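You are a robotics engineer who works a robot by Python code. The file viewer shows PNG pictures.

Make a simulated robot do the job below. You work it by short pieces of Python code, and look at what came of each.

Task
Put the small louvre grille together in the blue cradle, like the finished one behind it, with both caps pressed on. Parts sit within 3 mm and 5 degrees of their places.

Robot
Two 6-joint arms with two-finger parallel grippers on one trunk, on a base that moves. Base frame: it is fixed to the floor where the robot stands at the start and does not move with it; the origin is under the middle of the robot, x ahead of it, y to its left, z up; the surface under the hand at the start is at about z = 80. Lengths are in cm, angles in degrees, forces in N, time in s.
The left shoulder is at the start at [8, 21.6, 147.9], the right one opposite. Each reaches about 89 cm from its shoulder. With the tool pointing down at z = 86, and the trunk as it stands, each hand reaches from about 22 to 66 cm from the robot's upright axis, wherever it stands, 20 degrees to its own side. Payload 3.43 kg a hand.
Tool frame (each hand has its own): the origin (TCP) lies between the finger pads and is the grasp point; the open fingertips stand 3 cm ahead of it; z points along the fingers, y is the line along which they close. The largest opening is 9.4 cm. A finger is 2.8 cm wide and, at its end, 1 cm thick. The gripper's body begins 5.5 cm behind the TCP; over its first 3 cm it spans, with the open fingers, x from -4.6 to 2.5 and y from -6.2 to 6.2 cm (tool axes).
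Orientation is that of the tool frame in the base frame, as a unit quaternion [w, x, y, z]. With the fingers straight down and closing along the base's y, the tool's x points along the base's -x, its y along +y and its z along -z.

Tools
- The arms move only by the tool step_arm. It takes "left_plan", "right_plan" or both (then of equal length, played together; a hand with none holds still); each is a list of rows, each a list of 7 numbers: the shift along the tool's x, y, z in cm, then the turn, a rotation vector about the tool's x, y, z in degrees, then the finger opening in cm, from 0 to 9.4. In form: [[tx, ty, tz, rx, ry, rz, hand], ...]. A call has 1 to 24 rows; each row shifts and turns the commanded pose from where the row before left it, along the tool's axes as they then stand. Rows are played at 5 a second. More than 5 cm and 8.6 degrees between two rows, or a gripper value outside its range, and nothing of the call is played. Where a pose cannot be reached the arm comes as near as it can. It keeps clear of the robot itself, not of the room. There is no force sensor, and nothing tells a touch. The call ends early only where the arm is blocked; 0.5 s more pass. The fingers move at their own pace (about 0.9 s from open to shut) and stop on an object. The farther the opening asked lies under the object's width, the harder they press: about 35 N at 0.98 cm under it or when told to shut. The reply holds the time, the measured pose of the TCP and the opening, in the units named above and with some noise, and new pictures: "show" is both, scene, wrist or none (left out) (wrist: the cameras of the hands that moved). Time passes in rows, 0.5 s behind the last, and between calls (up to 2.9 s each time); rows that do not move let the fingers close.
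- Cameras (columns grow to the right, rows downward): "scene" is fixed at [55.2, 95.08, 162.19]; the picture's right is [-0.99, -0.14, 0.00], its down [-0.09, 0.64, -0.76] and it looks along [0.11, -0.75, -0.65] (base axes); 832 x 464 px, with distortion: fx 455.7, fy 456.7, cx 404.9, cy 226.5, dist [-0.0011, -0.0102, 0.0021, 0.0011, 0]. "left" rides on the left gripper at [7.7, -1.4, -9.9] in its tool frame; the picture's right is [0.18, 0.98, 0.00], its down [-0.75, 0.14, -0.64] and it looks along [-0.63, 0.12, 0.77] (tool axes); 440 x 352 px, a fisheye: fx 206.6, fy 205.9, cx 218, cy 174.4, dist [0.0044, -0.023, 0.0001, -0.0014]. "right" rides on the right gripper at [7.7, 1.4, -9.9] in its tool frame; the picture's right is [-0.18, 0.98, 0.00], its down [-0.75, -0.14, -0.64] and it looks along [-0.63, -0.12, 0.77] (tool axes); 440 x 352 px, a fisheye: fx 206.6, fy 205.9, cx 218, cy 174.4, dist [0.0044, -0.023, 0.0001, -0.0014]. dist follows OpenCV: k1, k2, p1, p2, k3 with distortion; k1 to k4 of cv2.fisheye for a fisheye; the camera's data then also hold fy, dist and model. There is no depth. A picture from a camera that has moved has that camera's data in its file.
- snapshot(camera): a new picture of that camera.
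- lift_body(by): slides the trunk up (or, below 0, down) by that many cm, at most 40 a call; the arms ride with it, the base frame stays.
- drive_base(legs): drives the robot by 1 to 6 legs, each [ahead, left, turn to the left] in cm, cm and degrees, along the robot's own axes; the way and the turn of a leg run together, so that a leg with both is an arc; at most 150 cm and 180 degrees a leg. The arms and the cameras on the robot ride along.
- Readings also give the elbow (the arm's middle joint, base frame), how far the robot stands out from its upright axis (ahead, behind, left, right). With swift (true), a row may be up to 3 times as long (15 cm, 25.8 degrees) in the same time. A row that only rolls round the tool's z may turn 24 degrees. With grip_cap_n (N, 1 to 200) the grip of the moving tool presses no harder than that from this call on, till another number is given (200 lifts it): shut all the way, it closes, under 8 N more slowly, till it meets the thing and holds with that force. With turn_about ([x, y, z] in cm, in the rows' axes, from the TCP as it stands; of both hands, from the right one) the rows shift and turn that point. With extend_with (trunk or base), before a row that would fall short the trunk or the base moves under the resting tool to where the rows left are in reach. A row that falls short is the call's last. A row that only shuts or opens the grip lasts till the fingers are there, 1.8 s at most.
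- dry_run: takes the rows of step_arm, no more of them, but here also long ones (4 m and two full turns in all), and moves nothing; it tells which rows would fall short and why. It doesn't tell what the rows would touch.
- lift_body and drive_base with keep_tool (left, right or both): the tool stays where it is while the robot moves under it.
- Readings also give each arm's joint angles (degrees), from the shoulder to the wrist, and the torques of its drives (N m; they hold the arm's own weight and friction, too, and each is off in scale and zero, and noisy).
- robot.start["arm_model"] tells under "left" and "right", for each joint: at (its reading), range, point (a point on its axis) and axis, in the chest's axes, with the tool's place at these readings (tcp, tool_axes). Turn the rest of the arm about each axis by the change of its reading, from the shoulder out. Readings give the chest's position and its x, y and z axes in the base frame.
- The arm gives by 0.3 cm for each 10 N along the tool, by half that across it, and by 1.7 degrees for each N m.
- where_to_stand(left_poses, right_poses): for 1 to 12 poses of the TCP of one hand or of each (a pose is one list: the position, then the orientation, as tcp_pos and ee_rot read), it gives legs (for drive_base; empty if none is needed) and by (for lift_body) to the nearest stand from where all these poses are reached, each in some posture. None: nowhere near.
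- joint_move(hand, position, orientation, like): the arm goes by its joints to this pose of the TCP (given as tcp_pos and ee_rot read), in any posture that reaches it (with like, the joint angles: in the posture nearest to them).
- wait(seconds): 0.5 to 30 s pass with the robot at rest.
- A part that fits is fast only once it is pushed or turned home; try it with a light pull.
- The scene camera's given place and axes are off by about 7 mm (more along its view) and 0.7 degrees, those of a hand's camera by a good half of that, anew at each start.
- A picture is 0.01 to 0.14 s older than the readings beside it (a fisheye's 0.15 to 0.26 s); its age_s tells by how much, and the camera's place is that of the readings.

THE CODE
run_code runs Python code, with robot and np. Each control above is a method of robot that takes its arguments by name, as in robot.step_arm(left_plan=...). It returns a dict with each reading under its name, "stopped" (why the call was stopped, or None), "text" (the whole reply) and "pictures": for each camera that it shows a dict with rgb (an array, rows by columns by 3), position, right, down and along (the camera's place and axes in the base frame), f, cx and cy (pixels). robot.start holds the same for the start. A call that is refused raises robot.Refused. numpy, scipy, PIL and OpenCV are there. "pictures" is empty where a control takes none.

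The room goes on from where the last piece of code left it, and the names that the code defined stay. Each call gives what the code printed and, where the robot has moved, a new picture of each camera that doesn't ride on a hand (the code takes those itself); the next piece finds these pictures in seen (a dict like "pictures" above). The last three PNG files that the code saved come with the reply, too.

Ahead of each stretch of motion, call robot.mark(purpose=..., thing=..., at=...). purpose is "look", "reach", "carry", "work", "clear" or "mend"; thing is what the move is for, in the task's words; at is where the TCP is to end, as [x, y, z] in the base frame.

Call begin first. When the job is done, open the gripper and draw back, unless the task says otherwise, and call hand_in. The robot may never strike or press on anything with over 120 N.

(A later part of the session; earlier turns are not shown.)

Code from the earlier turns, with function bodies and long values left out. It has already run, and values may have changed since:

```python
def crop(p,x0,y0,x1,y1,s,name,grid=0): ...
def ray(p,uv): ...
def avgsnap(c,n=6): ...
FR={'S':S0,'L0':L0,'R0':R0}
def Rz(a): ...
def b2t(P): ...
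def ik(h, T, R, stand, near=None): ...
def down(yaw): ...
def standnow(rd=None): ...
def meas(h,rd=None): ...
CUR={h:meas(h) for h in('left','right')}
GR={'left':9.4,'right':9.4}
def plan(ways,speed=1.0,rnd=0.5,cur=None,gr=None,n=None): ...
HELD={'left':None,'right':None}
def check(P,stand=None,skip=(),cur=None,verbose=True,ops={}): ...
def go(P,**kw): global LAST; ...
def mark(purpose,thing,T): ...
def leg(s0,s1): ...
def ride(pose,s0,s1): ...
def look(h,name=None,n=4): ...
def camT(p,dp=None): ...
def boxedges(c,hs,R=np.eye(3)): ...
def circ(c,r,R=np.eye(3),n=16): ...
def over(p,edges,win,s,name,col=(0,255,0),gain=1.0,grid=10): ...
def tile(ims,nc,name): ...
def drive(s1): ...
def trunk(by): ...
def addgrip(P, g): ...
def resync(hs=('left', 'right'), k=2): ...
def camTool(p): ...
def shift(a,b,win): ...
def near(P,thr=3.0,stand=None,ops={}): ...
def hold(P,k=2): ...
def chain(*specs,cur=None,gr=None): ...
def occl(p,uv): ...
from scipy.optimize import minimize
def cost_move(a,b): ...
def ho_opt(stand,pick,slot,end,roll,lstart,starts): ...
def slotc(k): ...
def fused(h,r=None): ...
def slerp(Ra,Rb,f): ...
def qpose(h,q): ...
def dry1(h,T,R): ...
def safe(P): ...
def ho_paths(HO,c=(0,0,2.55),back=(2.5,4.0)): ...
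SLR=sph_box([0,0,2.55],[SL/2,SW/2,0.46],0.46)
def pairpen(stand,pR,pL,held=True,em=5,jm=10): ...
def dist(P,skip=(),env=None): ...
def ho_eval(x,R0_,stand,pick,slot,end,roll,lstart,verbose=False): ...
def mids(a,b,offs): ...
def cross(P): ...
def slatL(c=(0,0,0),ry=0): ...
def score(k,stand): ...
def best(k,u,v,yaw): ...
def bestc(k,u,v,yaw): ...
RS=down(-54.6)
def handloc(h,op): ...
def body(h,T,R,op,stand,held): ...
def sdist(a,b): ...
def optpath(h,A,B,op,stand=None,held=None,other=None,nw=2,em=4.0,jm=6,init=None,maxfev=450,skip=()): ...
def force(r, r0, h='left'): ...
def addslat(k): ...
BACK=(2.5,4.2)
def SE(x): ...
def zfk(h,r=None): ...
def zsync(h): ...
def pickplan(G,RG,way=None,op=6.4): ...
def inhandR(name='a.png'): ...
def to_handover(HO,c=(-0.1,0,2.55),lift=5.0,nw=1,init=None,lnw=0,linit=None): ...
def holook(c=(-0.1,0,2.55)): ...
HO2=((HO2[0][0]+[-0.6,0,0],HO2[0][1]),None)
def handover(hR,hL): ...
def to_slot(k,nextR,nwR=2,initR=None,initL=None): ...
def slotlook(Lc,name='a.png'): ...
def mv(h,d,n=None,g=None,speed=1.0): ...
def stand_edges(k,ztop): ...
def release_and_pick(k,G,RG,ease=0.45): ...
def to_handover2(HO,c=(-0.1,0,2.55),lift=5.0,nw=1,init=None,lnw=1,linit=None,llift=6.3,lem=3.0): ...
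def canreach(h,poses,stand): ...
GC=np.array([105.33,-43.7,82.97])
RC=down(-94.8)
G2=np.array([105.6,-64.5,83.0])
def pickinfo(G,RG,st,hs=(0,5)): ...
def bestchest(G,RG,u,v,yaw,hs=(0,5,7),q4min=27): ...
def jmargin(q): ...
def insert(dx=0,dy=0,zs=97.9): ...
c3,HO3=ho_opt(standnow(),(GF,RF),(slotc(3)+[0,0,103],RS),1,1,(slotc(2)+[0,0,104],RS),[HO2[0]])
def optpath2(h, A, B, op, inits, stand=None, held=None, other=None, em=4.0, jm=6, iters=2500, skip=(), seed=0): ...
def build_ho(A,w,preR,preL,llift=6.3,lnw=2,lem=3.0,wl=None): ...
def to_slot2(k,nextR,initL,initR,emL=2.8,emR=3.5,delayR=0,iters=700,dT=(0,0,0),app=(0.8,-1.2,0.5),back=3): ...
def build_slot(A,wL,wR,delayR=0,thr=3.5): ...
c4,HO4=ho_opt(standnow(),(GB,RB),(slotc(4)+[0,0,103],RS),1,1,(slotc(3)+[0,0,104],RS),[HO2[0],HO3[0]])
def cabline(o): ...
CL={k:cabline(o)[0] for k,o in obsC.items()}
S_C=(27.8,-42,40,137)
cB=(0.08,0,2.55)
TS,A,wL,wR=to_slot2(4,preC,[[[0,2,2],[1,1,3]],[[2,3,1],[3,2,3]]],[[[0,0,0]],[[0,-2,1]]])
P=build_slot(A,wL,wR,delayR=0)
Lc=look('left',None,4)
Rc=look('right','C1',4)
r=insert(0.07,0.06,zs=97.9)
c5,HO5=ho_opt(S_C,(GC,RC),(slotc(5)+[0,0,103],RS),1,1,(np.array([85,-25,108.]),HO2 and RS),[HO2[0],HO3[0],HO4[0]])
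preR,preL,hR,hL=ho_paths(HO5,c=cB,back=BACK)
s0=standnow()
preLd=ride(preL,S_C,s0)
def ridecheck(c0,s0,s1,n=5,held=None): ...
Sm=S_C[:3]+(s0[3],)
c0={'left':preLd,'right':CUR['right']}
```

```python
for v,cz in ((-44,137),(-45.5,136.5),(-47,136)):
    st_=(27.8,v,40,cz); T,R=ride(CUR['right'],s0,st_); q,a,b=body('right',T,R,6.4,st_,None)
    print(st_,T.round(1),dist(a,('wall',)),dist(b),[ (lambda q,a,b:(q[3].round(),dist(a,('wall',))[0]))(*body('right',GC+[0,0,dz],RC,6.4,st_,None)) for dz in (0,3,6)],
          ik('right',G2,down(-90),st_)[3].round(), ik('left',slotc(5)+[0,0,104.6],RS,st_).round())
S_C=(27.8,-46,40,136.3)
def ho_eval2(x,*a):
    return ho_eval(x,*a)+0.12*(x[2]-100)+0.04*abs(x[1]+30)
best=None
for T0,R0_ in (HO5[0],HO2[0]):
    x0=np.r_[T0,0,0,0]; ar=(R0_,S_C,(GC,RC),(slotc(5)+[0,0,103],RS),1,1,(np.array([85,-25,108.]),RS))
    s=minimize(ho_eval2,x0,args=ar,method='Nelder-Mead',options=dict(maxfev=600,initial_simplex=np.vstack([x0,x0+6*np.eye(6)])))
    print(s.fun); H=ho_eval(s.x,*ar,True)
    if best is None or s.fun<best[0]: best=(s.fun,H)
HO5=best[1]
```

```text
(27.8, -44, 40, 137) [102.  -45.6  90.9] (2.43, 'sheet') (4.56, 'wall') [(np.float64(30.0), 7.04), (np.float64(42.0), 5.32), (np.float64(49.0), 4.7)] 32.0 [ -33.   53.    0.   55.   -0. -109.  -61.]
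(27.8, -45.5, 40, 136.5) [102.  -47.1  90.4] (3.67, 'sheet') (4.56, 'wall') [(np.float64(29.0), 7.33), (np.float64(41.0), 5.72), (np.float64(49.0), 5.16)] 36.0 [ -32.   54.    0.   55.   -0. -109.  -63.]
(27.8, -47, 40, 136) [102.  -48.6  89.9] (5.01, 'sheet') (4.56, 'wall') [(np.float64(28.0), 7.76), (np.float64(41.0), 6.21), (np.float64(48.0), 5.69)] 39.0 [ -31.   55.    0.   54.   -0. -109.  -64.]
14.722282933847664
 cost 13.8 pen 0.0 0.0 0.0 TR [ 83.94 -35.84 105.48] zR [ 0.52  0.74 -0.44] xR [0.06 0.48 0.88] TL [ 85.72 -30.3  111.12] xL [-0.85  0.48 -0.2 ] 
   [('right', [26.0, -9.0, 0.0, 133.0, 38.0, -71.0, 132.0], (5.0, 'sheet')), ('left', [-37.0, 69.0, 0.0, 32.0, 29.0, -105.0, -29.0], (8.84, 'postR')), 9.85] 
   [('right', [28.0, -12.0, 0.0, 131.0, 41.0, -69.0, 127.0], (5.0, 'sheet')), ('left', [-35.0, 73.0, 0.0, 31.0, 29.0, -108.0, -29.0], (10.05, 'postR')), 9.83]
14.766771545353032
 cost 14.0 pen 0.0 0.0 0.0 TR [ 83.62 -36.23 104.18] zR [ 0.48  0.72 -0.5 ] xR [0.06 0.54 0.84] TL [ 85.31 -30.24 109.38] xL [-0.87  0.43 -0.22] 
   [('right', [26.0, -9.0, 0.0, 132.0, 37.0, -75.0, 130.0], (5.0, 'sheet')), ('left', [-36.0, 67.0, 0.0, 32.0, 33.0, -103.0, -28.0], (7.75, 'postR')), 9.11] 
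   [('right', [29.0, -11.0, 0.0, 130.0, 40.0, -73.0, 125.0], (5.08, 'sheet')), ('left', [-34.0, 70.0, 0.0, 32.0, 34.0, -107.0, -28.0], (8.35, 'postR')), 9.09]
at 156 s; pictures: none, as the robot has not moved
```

```python
S_C=(27.8,-46.4,40,136.3); s0=standnow()
preR,preL,hR,hL=ho_paths(HO5,c=cB,back=BACK); preLd=ride(preL,S_C,s0); print(preLd[0])
T,R=CUR['left']; T=T+[0,0,0.42]; AL=(T+[0,0,6.3],R)
wl=optpath2('left',AL,preLd,3.2,[[[0,0,0]],[[2,0,0]]],em=3,iters=400)
P={'left':[(T,R,0),(T,R,3.2)]+[(T+[0,0,6.3*f],R,3.2) for f in (0.17,0.58,1.0)]+plan({'left':wl},rnd=0.35,cur={'left':AL},gr={'left':3.2})['left']}
check(P); near(P,3); safe(P); print([p[0].round(0).tolist() for p in P['left']])
Sm=S_C[:3]+(s0[3],); c0={'left':preLd,'right':CUR['right']}
ridecheck(c0,s0,Sm); ridecheck({h:ride(c0[h],s0,Sm) for h in c0},Sm,S_C,3)
lg=leg(s0,Sm); print(lg)
# cables along the arc
for f in np.linspace(0,1,6):
    th=np.radians(lg[2]*f); V=np.array([[np.sin(th),-(1-np.cos(th))],[1-np.cos(th),np.sin(th)]])/max(th,1e-6) if f else np.eye(2)
    d=Rz(s0[2])[:2,:2]@V@(np.array(lg[:2])*f); print(round(f,1),(d+s0[:2]).round(1),'cable gap %.1f'%(45.7-(s0[0]+d[0])-max((Rz(s0[2]+lg[2]*f)@CL[k][1])[0] for k in CL)))
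```

```text
[ 90.08 -26.93 128.41]
left path cost 7.7 (straight 6.5) it 174 [[88.0, -19.0, 115.0]]
left joint (6.0, 'j6', 11) arm (7.72, 'sheet', 0) hand (-0.56, 'slat4', 0) held (99,) dq 6 q [ -35.   73.    0.   31.   29. -108.  -29.]
right joint (14.0, 'j6', 0) arm (7.0, 'wall', 0) hand (4.68, 'wall', 0) held (99,) dq 1 q [  30.   34.    0.   67.    0. -101.  105.]
rows 14 between arms 15.3
left near {('hand', 'slat3'): (0.87, 1), ('hand', 'slat4'): (-0.56, 0)}
[[82.0, -9.0, 98.0], [82.0, -9.0, 98.0], [82.0, -9.0, 99.0], [82.0, -9.0, 102.0], [82.0, -9.0, 105.0], [83.0, -10.0, 105.0], [84.0, -12.0, 107.0], [86.0, -14.0, 110.0], [87.0, -17.0, 114.0], [89.0, -20.0, 117.0], [89.0, -23.0, 121.0], [90.0, -25.0, 125.0], [90.0, -26.0, 128.0], [90.0, -27.0, 128.0]]
0.2 [('left', [90.0, -27.0, 128.0], (14.67, 'wall'), (15.63, 'wall')), ('right', [101.0, -50.0, 104.0], (6.3, 'wall'), (4.38, 'wall'))]
0.4 [('left', [89.0, -27.0, 128.0], (15.82, 'wall'), (16.51, 'wall')), ('right', [102.0, -49.0, 104.0], (5.79, 'wall'), (4.28, 'wall'))]
0.6 [('left', [88.0, -28.0, 128.0], (17.14, 'wall'), (17.54, 'wall')), ('right', [102.0, -49.0, 104.0], (5.48, 'wall'), (4.4, 'wall'))]
0.8 [('left', [87.0, -28.0, 128.0], (18.62, 'wall'), (18.74, 'wall')), ('right', [102.0, -48.0, 104.0], (5.37, 'wall'), (4.41, 'wall'))]
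1.0 [('left', [86.0, -28.0, 128.0], (20.28, 'wall'), (20.12, 'wall')), ('right', [102.0, -48.0, 104.0], (5.47, 'wall'), (4.56, 'wall'))]
0.33 [('left', [86.0, -28.0, 124.0], (20.28, 'wall'), (18.22, 'postR')), ('right', [102.0, -48.0, 99.0], (5.47, 'wall'), (4.56, 'wall'))]
0.67 [('left', [86.0, -28.0, 119.0], (20.28, 'wall'), (14.05, 'postR')), ('right', [102.0, -48.0, 95.0], (5.47, 'wall'), (4.56, 'wall'))]
1.0 [('left', [86.0, -28.0, 115.0], (17.12, 'sheet'), (10.15, 'postR')), ('right', [102.0, -48.0, 90.0], (4.49, 'sheet'), (4.56, 'wall'))]
[-10.319346534260939, -13.597266021692425, 14.95745143157557]
0.0 [ 29.2 -29.4] cable gap 3.1
0.2 [ 28.6 -32.8] cable gap 3.3
0.4 [ 28.1 -36.2] cable gap 3.3
0.6 [ 27.8 -39.6] cable gap 3.2
0.8 [ 27.7 -43. ] cable gap 3.0
1.0 [ 27.8 -46.4] cable gap 2.6
at 156 s; pictures: scene
```

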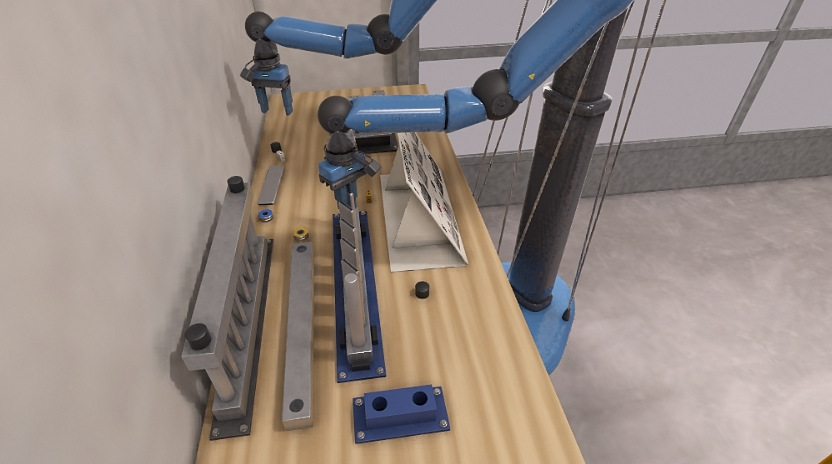

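```python
mark('clear','slat',preLd[0]); r=go(P); assert not r['stopped']
mark('reach','slat',GC); r=drive(Sm); print(r['stopped'])
s1=standnow(); c0={h:CUR[h] for h in CUR}; ridecheck(c0,s1,s1[:3]+(136.3,),2)
```

```text
t 159.5 stopped None stand [ 29.43 -29.33  25.05 149.85]
  left [ 90.12 -27.11 128.51] err [ 0.04 -0.18  0.1 ] [-0.21  0.05  0.09] grip 3.18 q [-34.8, 72.4, 0.0, 31.7, 29.9, -108.1, -28.7] tq [-0.02, 24.85, -0.99, 6.49, 0.61, 0.08, 0.13]
t 161.9 stopped None stand [ 27.79 -46.55  40.01 149.91]
  left [ 85.91 -28.64 128.51] err [ 0.14 -0.06  0.04] [-0.21 -0.16  0.17] grip 3.18 q [-34.8, 72.1, 0.0, 32.2, 29.9, -108.3, -28.6] tq [0.52, 24.59, -0.86, 6.68, 0.43, 0.1, 0.09]
  right [101.86 -48.4  103.71] err [ 0.04 -0.12 -0.12] [ 0.16 -0.03 -0.17] grip 6.41 q [30.0, 33.4, 0.0, 68.0, 0.0, -101.4, 104.9] tq [-0.32, 16.65, 0.06, 7.13, 0.18, 0.1, -0.07]
None
0.5 [('left', [86.0, -29.0, 122.0], (20.49, 'wall'), (16.15, 'postR')), ('right', [102.0, -48.0, 97.0], (5.68, 'wall'), (4.76, 'wall'))]
1.0 [('left', [86.0, -29.0, 115.0], (16.7, 'sheet'), (10.19, 'postR')), ('right', [102.0, -48.0, 90.0], (4.64, 'sheet'), (4.76, 'wall'))]
at 162 s; pictures: scene
```

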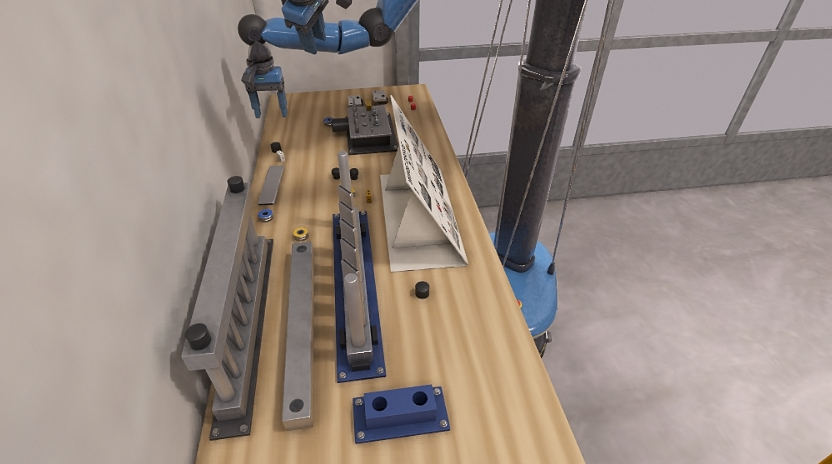

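```python
FR['S6']=avgsnap('scene',6)
r=trunk(136.3-standnow()[3])
Rc=look('right','C2',4); p=camT(Rc); print(b2t(Rc['T']))
over(p,SE([GC[0],GC[1],-94.8])+circ(np.array([105.6,-64.5,82.05]),1.5,np.eye(3))+[((111.7,-80,80),(111.7,-20,80))],(100,0,420,260),4,'b.png')
```

```text
t 164.1 stopped None stand [ 27.8  -46.46  40.03 136.29]
  left [ 85.87 -28.48 115.07] err [ 0.09 -0.01  0.22] [-0.21 -0.16  0.15] grip 3.18 q [-34.8, 72.2, 0.0, 32.2, 29.9, -108.2, -28.6] tq [-0.14, 24.91, -1.05, 6.9, 0.46, 0.17, 0.04]
  right [101.82 -48.27  90.11] err [-0.01 -0.1  -0.1 ] [ 0.07 -0.09 -0.19] grip 6.41 q [30.0, 33.4, 0.0, 68.1, 0.1, -101.4, 105.0] tq [-0.31, 16.51, -0.2, 6.84, 0.13, 0.17, -0.03]
right cam-derived minus reading [0.05 0.01 0.29]
[101.84 -48.27  90.25]
at 164 s; pictures: scene, b.png
```

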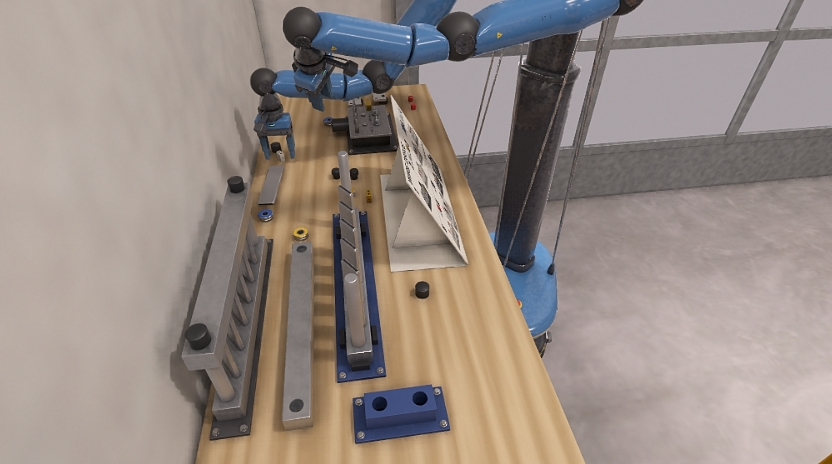

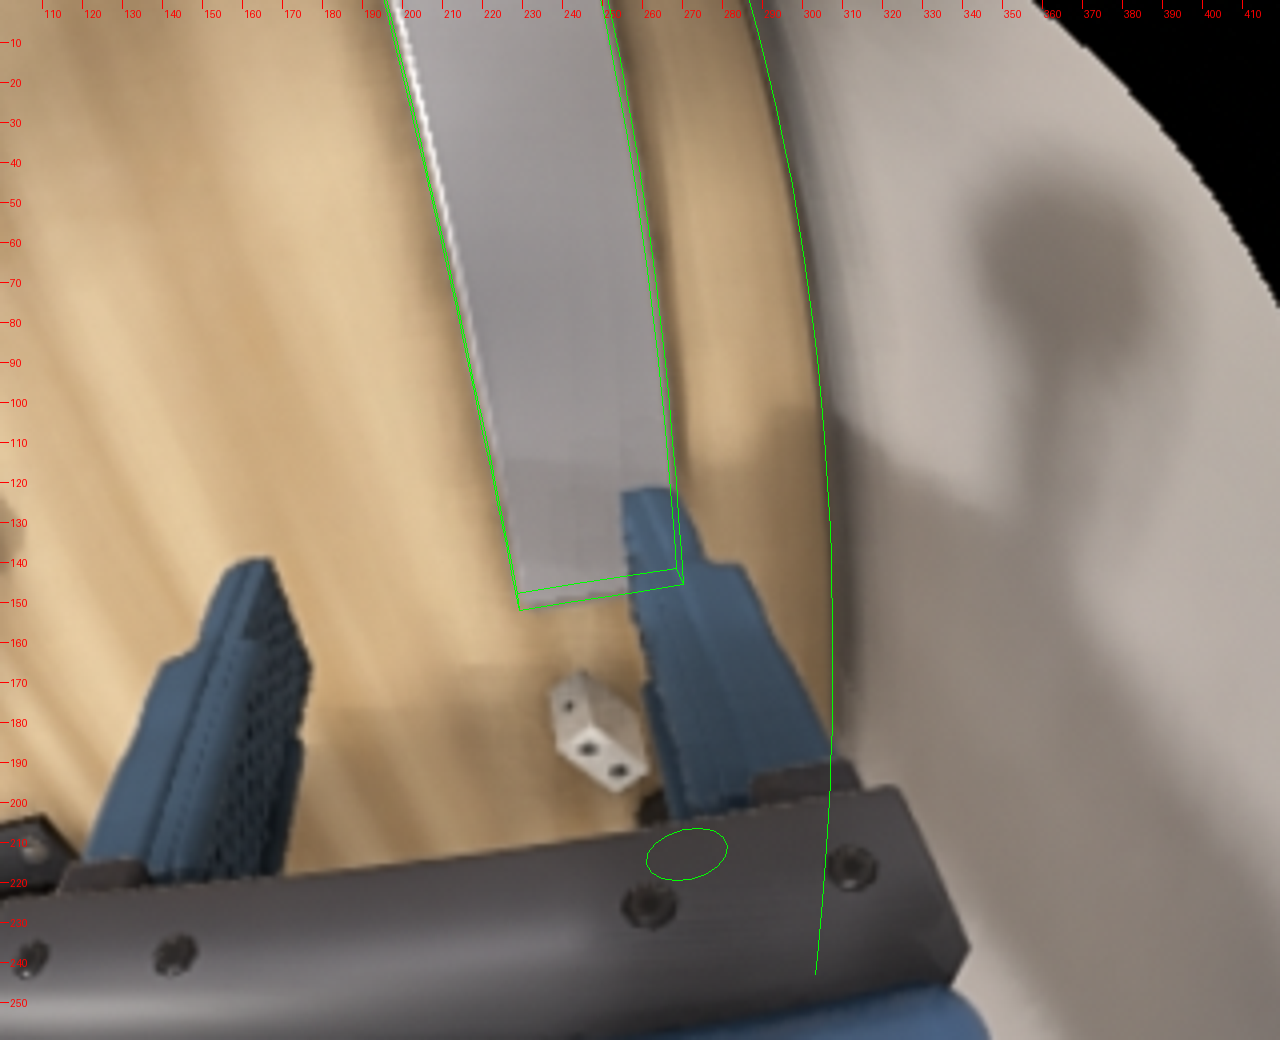

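```python
Sx=camT(avgsnap('scene',6)); T,R=meas('right')
E=[]
for yy,col in ((5.0,(0,255,0)),(6.2,(255,0,0))):
    E+=[(a,b,col) for a,b in boxedges(T+R@np.array([0,0,-7.5]),[2.5,yy,2.0],R)]
a=over(Sx,E,(235,85,315,165),10,'t.png'); b=crop(Sx,235,85,315,165,10,'t.png'); tile([a,b],2,'a.png')
pt=camTool(Rc)
for uv in ((342,236),(323,197),(315,197)):
    d=ray(pt,uv)[0]
    print(uv,[ (pt['position']+d*((x-pt['position'][0])/d[0])).round(1).tolist() for x in (2.5,2.0,1.5)])
```

```text
(342, 236) [[2.5, 4.6, -7.3], [2.0, 4.8, -7.0], [1.5, 5.1, -6.8]]
(323, 197) [[2.5, 4.5, -5.6], [2.0, 4.8, -5.2], [1.5, 5.0, -4.7]]
(315, 197) [[2.5, 4.2, -5.5], [2.0, 4.5, -5.1], [1.5, 4.7, -4.7]]
at 164 s; pictures: t.png, a.png
```

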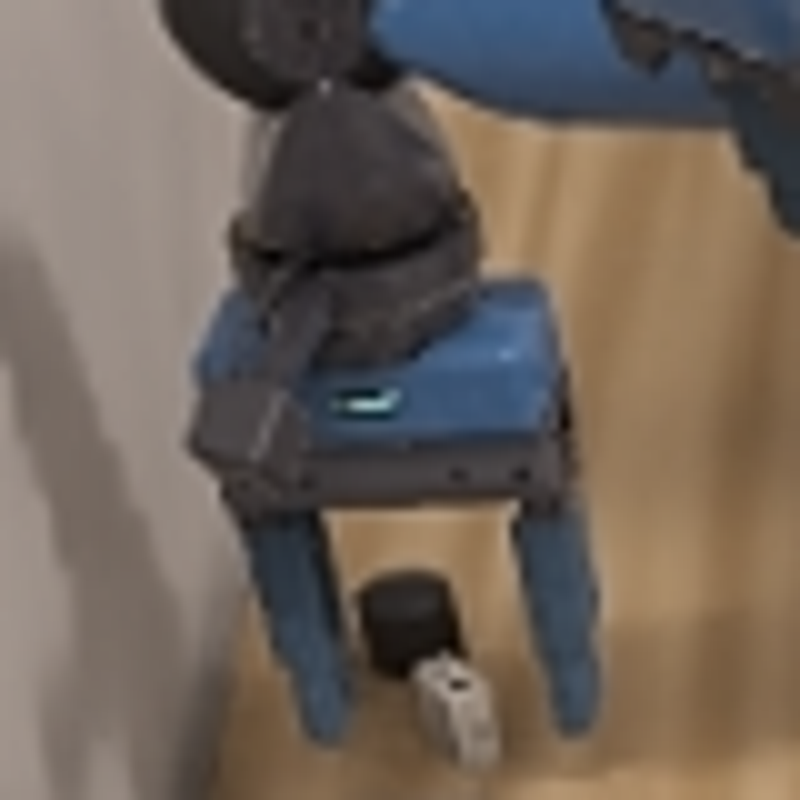

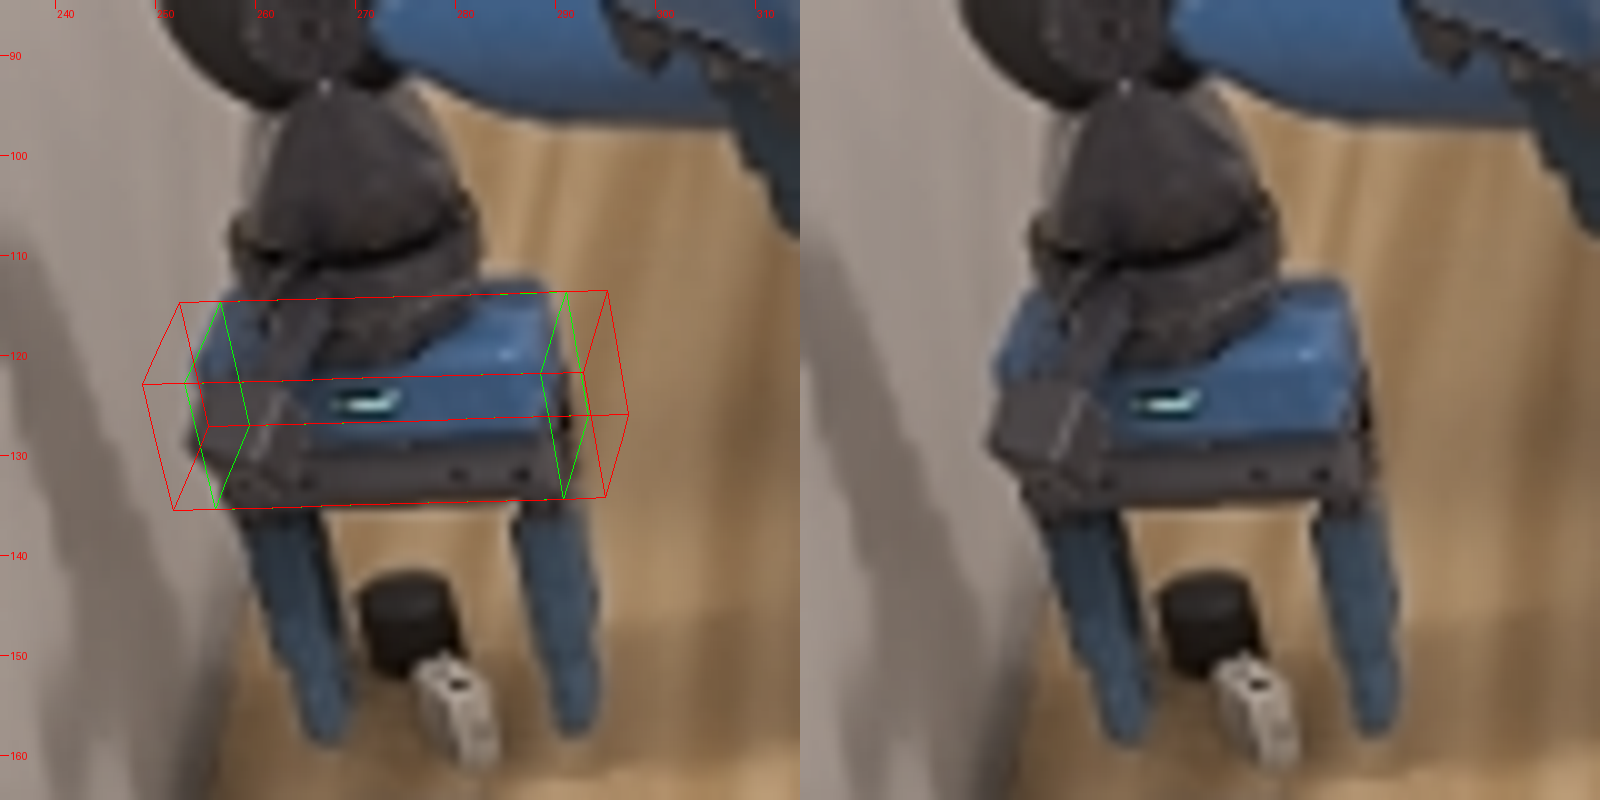

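```python
zsync('right'); G=GC+[0.05,-0.05,0]
P=chain(({'right':[(G+[-0.3,-0.3,3.6],RC),(G+[0,0,1.0],RC)]},dict(rnd=0.35,n=5)),({'right':[(G,RC)]},dict(n=2)))
check(P); near(P,3); print([p[0].round(1).tolist() for p in P['right']]); safe(P)
mark('reach','slat',G); r=go(addgrip(P,{'right':0})); Rc=inhandR('a.png')
```

```text
right z: read 90.11 fk 90.15 tracked 90.21
left joint (6.4, 'j6', 0) arm (16.69, 'sheet', 0) hand (10.13, 'postR', 0) held (99,) dq 1 q [ -35.   72.    0.   33.   30. -109.  -29.]
right joint (5.8, 'j4', 6) arm (2.12, 'wall', 4) hand (0.07, 'table', 6) held (99,) dq 11 q [ 26.  48.   0.  28.   0. -76. 109.]
rows 7 between arms 12.9
right near {('hand', 'wall'): (1.21, 4), ('arm', 'wall'): (2.12, 4), ('hand', 'table'): (0.07, 6)}
[[102.2, -47.7, 89.7], [103.4, -46.2, 88.5], [104.7, -44.6, 86.6], [105.3, -43.9, 84.7], [105.4, -43.7, 84.0], [105.4, -43.8, 83.5], [105.4, -43.8, 83.0]]
t 167.1 stopped None stand [ 27.79 -46.48  40.02 136.28]
  right [105.36 -43.91  83.  ] err [-0.02 -0.16  0.03] [ 0.04 -0.25 -0.08] grip 4.71 q [26.4, 48.0, 0.0, 28.2, -0.1, -75.9, 108.6] tq [-0.45, 17.43, 0.15, 5.24, 0.23, -0.01, -0.06]
right cam-derived minus reading [0.34 0.21 0.15]
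at 167 s; pictures: scene, a.png
```

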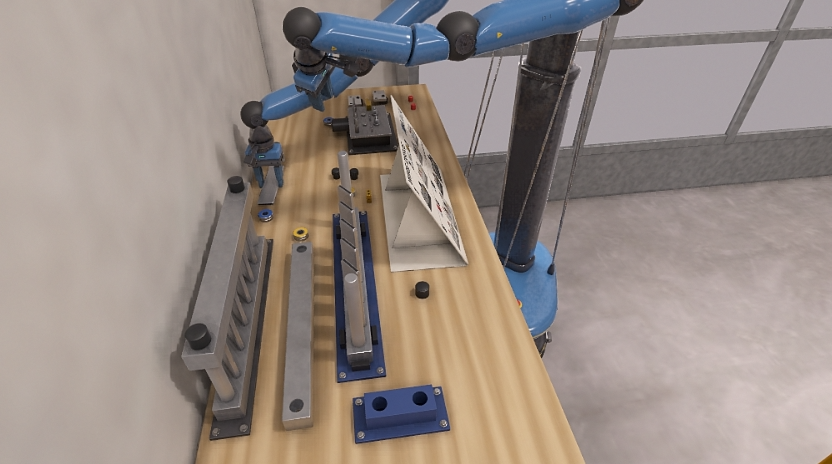

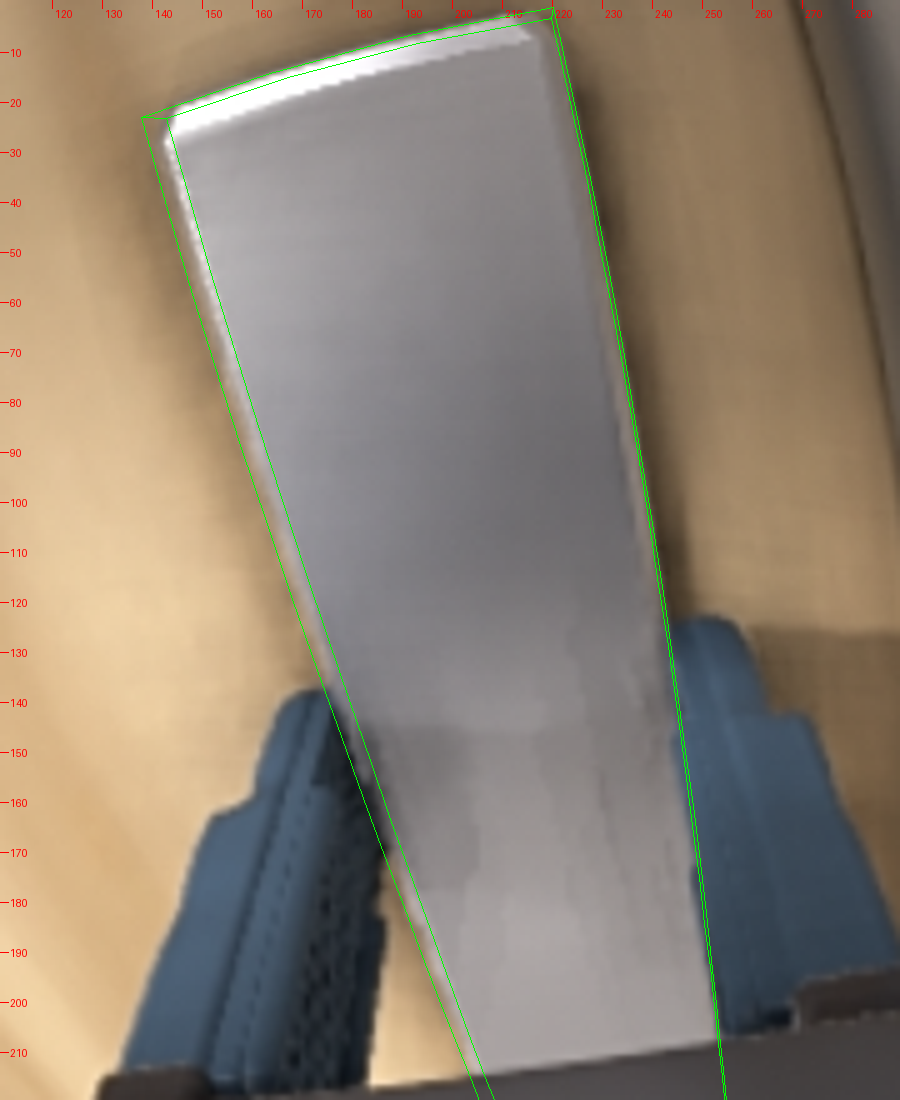

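```python
HELD['right']=SLR; cC=(-0.05,0,2.55)
preR,preL,hR,hL=ho_paths(HO5,c=cC,back=BACK)
A=(CUR['right'][0]+[-0.8,0,4],CUR['right'][1]); B=(preR[0]-0.8*preR[1][:,0],preR[1])
_,a,b=body('left',*preL,3.2,standnow(),None); ob=np.vstack([a,b])
w=optpath2('right',A,B,4.7,[[[0,0,0],[0,0,0]],[[2,-3,2],[2,-4,1]]],held=SLR,em=4.0,iters=700,other=(lambda f:ob,3.0))
PR=plan({'right':[A]+w+[preR]},rnd=0.35); n=len(PR['right']); PL=plan({'left':[preL]},n=n)
P={'right':PR['right'],'left':PL['left']}; c_=check(P); near(P,3.5); cr=cross(P); safe(P)
print([p[0].round(0).tolist() for p in P['right']],CUR['left'][0],preL[0])
```

```text
right path cost 9.5 (straight 8.1) it 153 [[100.0, -45.0, 94.0], [93.0, -44.0, 98.0]]
left joint (6.4, 'j6', 0) arm (16.7, 'sheet', 0) hand (10.03, 'postR', 9) held (99,) dq 1 q [ -35.   73.    0.   30.   29. -108.  -30.]
right joint (11.4, 'j4', 0) arm (2.29, 'wall', 0) hand (0.87, 'table', 0) held (0.85, 'table', 0) dq 17 q [ 27. -11.   0. 130.  41. -68. 128.]
rows 12 between arms 8.7
right near {('hand', 'table'): (0.87, 0), ('hand', 'wall'): (1.37, 0), ('arm', 'wall'): (2.29, 0), ('held', 'table'): (0.85, 0), ('held', 'wall'): (3.34, 0), ('held', 'white'): (2.88, 0)}
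left near {}
held part to other hand [34.4, 32.1, 28.6, 24.7, 20.8, 17.3, 13.8, 10.2, 6.3, 3.8, 2.6, 2.4]
[[105.0, -44.0, 84.0], [105.0, -44.0, 86.0], [103.0, -44.0, 89.0], [101.0, -44.0, 92.0], [100.0, -45.0, 94.0], [97.0, -44.0, 96.0], [94.0, -44.0, 97.0], [92.0, -43.0, 99.0], [88.0, -41.0, 100.0], [86.0, -39.0, 102.0], [84.0, -37.0, 103.0], [84.0, -37.0, 103.0]] [ 85.77 -28.47 114.85] [ 85.98 -28.32 114.77]
at 167 s; pictures: scene
```

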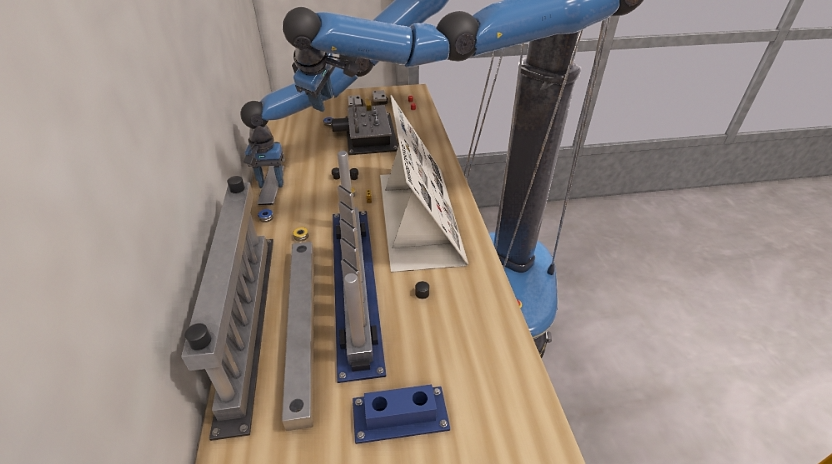

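```python
mark('carry','slat',P['right'][-1][0]); r=go(hold(P,2)); Lc,Rc=holook(cC)
```

```text
t 170.0 stopped None stand [ 27.83 -46.45  40.02 136.28]
  right [ 83.75 -37.1  103.19] err [-0.04 -0.07 -0.09] [-0.02 -0.03  0.02] grip 4.71 q [27.4, -11.4, 0.0, 130.5, 40.7, -68.3, 127.7] tq [0.23, 4.41, 0.1, 7.65, 0.91, 0.95, -0.05]
  left [ 85.99 -28.39 114.74] err [ 0.01 -0.07 -0.03] [-0.31 -0.08  0.28] grip 3.18 q [-34.7, 73.0, 0.0, 30.1, 29.7, -107.3, -29.3] tq [0.07, 24.5, -0.97, 6.61, 0.56, 0.03, 0.11]
left cam-derived minus reading [ 0.09 -0.04  0.13]
right cam-derived minus reading [0.16 0.07 0.16]
slat end in left axes [0.09 0.07 4.52] axis [ 0.22  0.22 57.3 ]
at 170 s; pictures: scene, t.png, a.png
```

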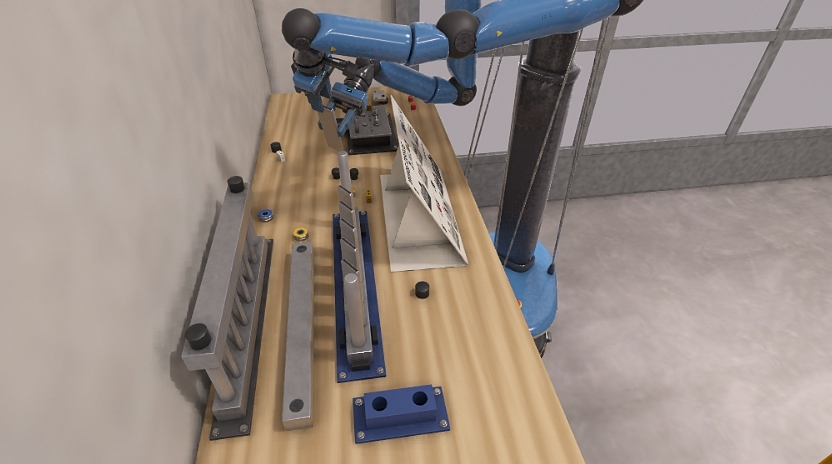

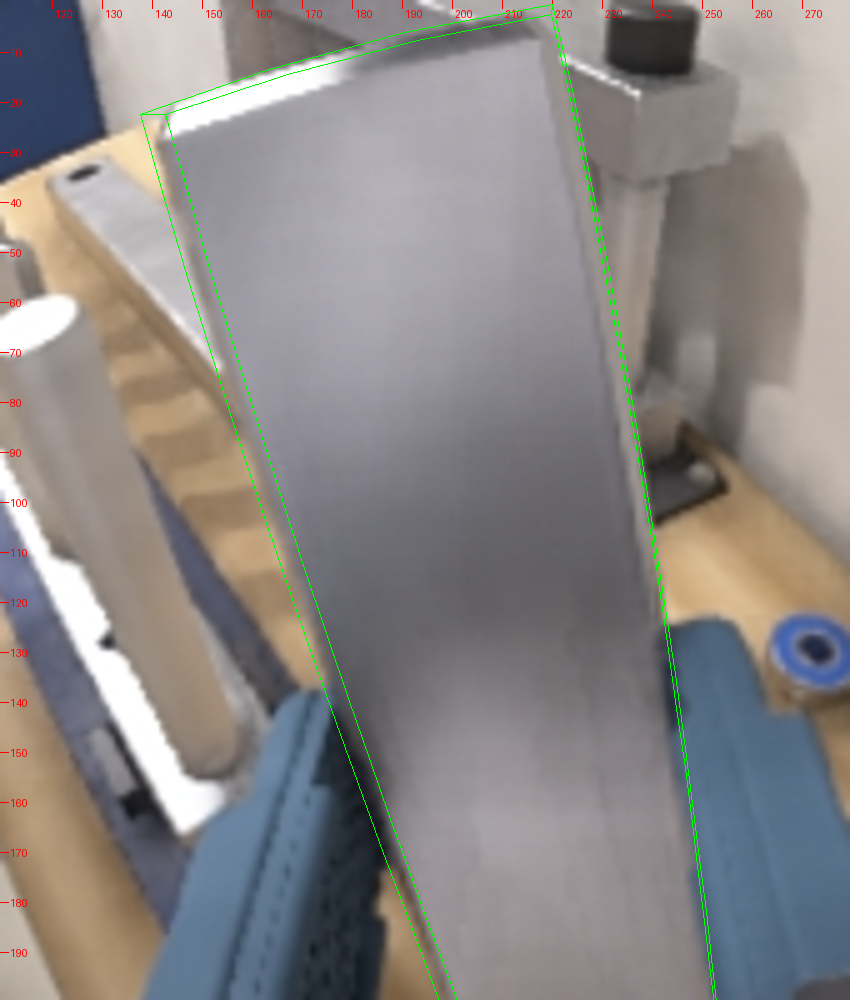

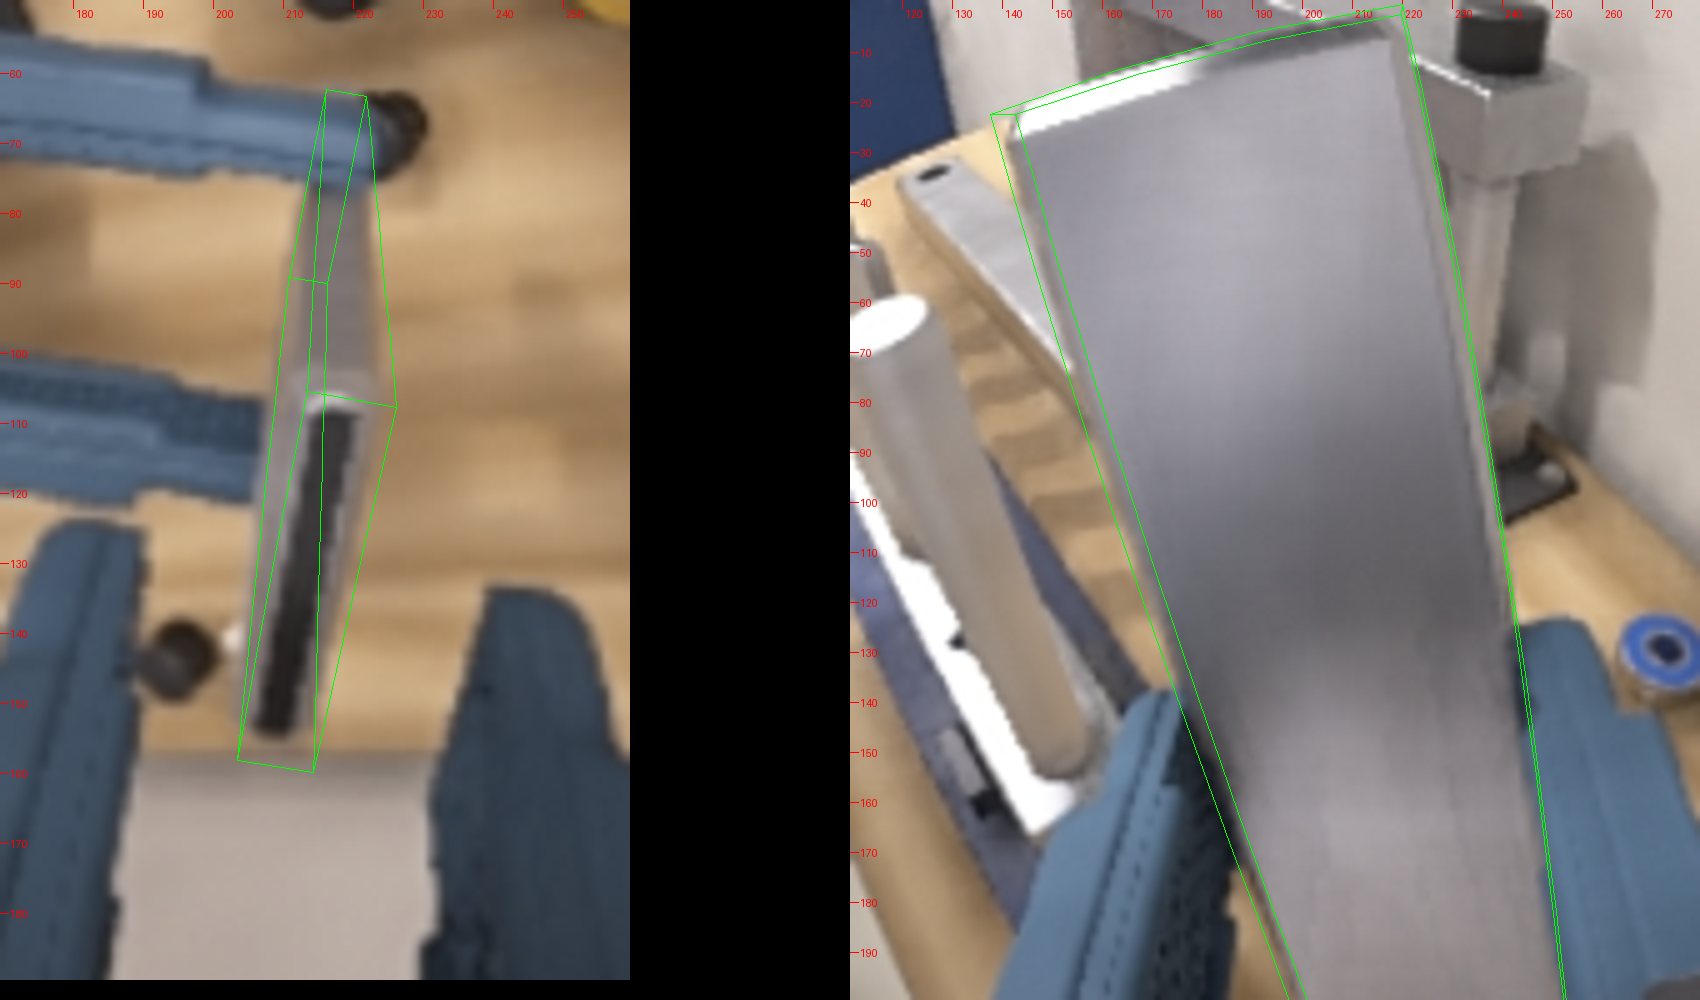

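```python
hL2=(hL[0]+hL[1]@np.array([0.23,0.0,0.12]),hL[1])
handover(hR,hL2); resync(k=3)
Lc=look('left',None,3); over(camTool(Lc),slatL(),(170,50,260,230),5,'a.png')
R2=down(-90); pre2=(G2+[-1.0,0.0,6.5],R2)
TS,A,wL,wR=to_slot2(5,pre2,[[[4,0,2],[6,1,3]],[[3,3,3],[5,3,4]],[[0,3,6],[2,4,6]]],[[[0,0,0]],[[0,-2,1]]],emL=2.4,app=(1.0,-0.2,0.6),iters=900)
P=build_slot(A,wL,wR,delayR=0)
for h in P: print([p[0].round(0).tolist() for p in P[h]])
```

```text
t 171.9 stopped None stand [ 27.83 -46.45  40.03 136.28]
  right [ 83.93 -35.78 105.42] err [-0.01  0.06 -0.06] [-0.16 -0.09  0.04] grip 4.71 q [25.0, -9.0, 0.0, 132.6, 37.7, -70.5, 132.5] tq [-0.13, 4.61, 0.05, 7.62, 0.8, 1.13, -0.05]
  left [ 85.75 -30.37 111.14] err [ 0.23 -0.1   0.21] [-0.31 -0.08  0.28] grip 1.37 q [-36.3, 68.7, 0.0, 32.4, 29.4, -104.7, -28.9] tq [0.32, 24.38, -1.0, 6.93, 0.53, 0.08, 0.1]
t 173.5 stopped None stand [ 27.83 -46.46  40.03 136.28]
  right [ 83.98 -36.05 105.4 ] err [ 0.04 -0.21 -0.08] [-0.16 -0.09  0.04] grip 6.41 q [25.1, -9.1, 0.0, 132.7, 37.7, -70.6, 132.4] tq [-0.15, 4.03, 0.21, 7.35, 0.77, 0.92, -0.09]
left cam-derived minus reading [ 0.    0.01 -0.12]
left path cost 6.5 (straight 4.5) it 407 [[87.0, -22.0, 111.0], [88.0, -15.0, 110.0]]
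right path cost 9.9 (straight 8.2) it 93 [[93.0, -51.0, 98.0]]
left joint (8.1, 'j6', 9) arm (8.07, 'sheet', 9) hand (2.39, 'slat4', 8) held (0.78, 'rail', 9) dq 11 q [ -31.   54.    0.   53.   -0. -107.  -63.]
right joint (8.2, 'j6', 6) arm (2.9, 'wall', 10) hand (2.1, 'wall', 10) held (99,) dq 13 q [ 47.  38.   0.  59.   0. -97.  83.]
rows 11 between arms 4.2
left near {('held', 'postR'): (2.14, 8), ('hand', 'postR'): (2.68, 8), ('hand', 'slat4'): (2.39, 8), ('held', 'rail'): (0.78, 9), ('held', 'slat4'): (2.19, 7)}
right near {('hand', 'wall'): (2.1, 10), ('arm', 'wall'): (2.9, 10)}
held part to other hand [1.1, 2.1, 3.4, 7.0, 14.7, 24.4, 32.3, 35.8, 39.3, 39.6, 39.6]
[[86.0, -30.0, 111.0], [86.0, -30.0, 111.0], [86.0, -30.0, 111.0], [86.0, -27.0, 111.0], [87.0, -23.0, 111.0], [87.0, -18.0, 110.0], [87.0, -15.0, 109.0], [84.0, -15.0, 105.0], [83.0, -15.0, 104.0], [82.0, -15.0, 103.0], [82.0, -15.0, 103.0]]
[[83.0, -37.0, 106.0], [83.0, -39.0, 106.0], [86.0, -42.0, 104.0], [89.0, -45.0, 102.0], [91.0, -49.0, 100.0], [94.0, -52.0, 98.0], [97.0, -55.0, 96.0], [99.0, -58.0, 94.0], [102.0, -61.0, 91.0], [104.0, -64.0, 90.0], [105.0, -64.0, 90.0]]
at 174 s; pictures: scene, a.png
```

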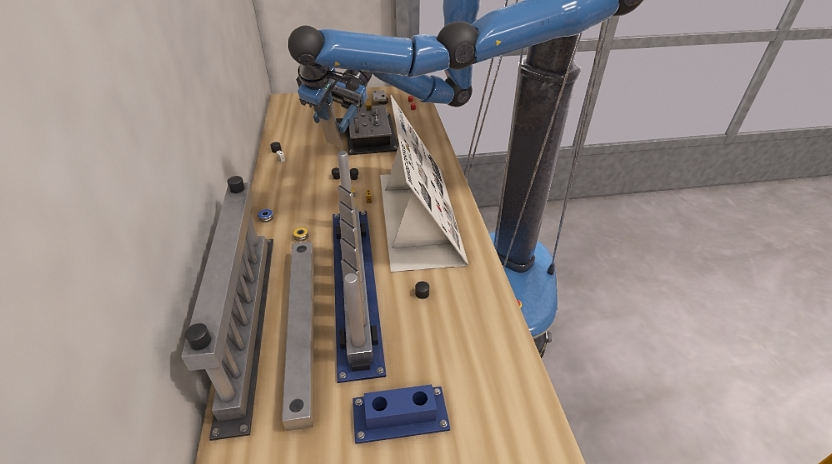

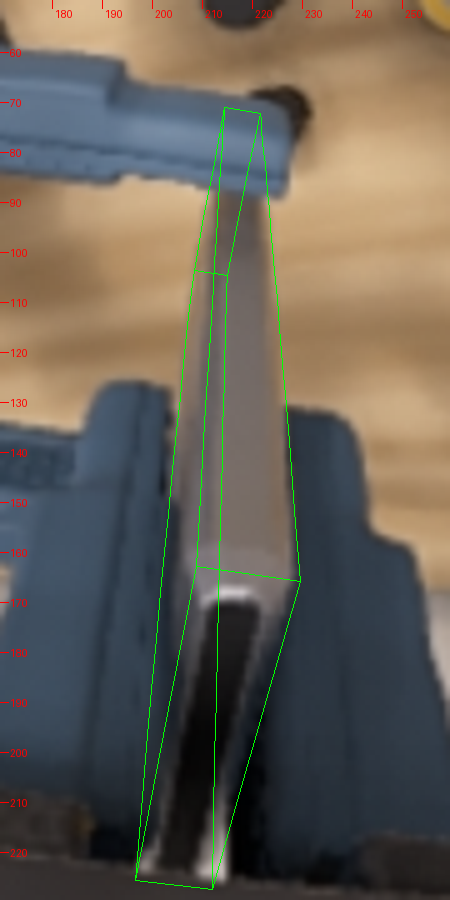

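```python
PL=plan({'left':wL},rnd=0.3,n=12); l=[CUR['left']+(0,)]*2+PL['left']
r_=plan({'right':[A]+wR},rnd=0.35,n=13)['right']; r_=[(T,R,6.4 if i<6 else 4.8) for i,(T,R,g_) in enumerate(r_)]
n=max(len(l),len(r_)); P={'left':l+[l[-1]]*(n-len(l)),'right':r_+[r_[-1]]*(n-len(r_))}
c_=check(P); near(P,3); cr=cross(P); assert cr>0.5 and c_['left'][3][0]>0.7; safe(P)
mark('carry','slat',TS); r=go(hold(P,2)); r0=r
Lc=look('left',None,4); Rc=look('right','K2',6); print(b2t(Lc['T'])-TS,b2t(Rc['T'])-CUR['right'][0])
over(camT(Rc),circ(np.array([105.6,-64.5,82.05]),1.5,np.eye(3))+circ(np.array([105.6,-64.5,80]),1.5,np.eye(3)),(170,30,290,150),8,'b.png'); slotlook(Lc,'a.png')
```

```text
left joint (8.1, 'j6', 13) arm (8.07, 'sheet', 13) hand (2.38, 'slat4', 12) held (0.78, 'rail', 13) dq 7 q [ -31.   54.    0.   53.   -0. -107.  -63.]
right joint (8.2, 'j6', 7) arm (2.9, 'wall', 12) hand (2.1, 'wall', 12) held (99,) dq 11 q [ 47.  38.   0.  59.   0. -97.  83.]
rows 14 between arms 4.1
left near {('held', 'postR'): (2.14, 11), ('hand', 'postR'): (2.62, 11), ('held', 'slat4'): (2.13, 11), ('hand', 'slat4'): (2.38, 12), ('held', 'rail'): (0.78, 13)}
right near {('hand', 'wall'): (2.1, 12), ('arm', 'wall'): (2.9, 12)}
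held part to other hand [0.9, 1.5, 2.4, 4.0, 7.0, 12.8, 20.5, 28.1, 33.1, 36.9, 39.6, 39.7, 39.6, 39.6]
t 177.4 stopped None stand [ 27.84 -46.45  40.03 136.28]
  left [ 82.21 -15.16 103.02] err [ 0.    0.04 -0.06] [-0.07 -0.09  0.06] grip 1.37 q [-31.3, 53.7, 0.0, 53.4, 0.1, -107.0, -63.3] tq [0.12, 23.79, -1.13, 6.64, -0.03, 0.14, 0.15]
  right [104.38 -64.52  89.43] err [-0.22 -0.02 -0.07] [ 0.09  0.07 -0.06] grip 4.81 q [46.8, 37.6, 0.0, 59.3, 0.1, -96.9, 83.3] tq [-0.27, 17.59, -0.14, 7.04, 0.1, 0.03, -0.06]
left cam-derived minus reading [-0.03 -0.11 -0.06]
right cam-derived minus reading [0.2  0.14 0.08]
[-0.01 -0.01 -0.09] [-0.12  0.05 -0.03]
at 177 s; pictures: scene, b.png, t.png, a.png
```

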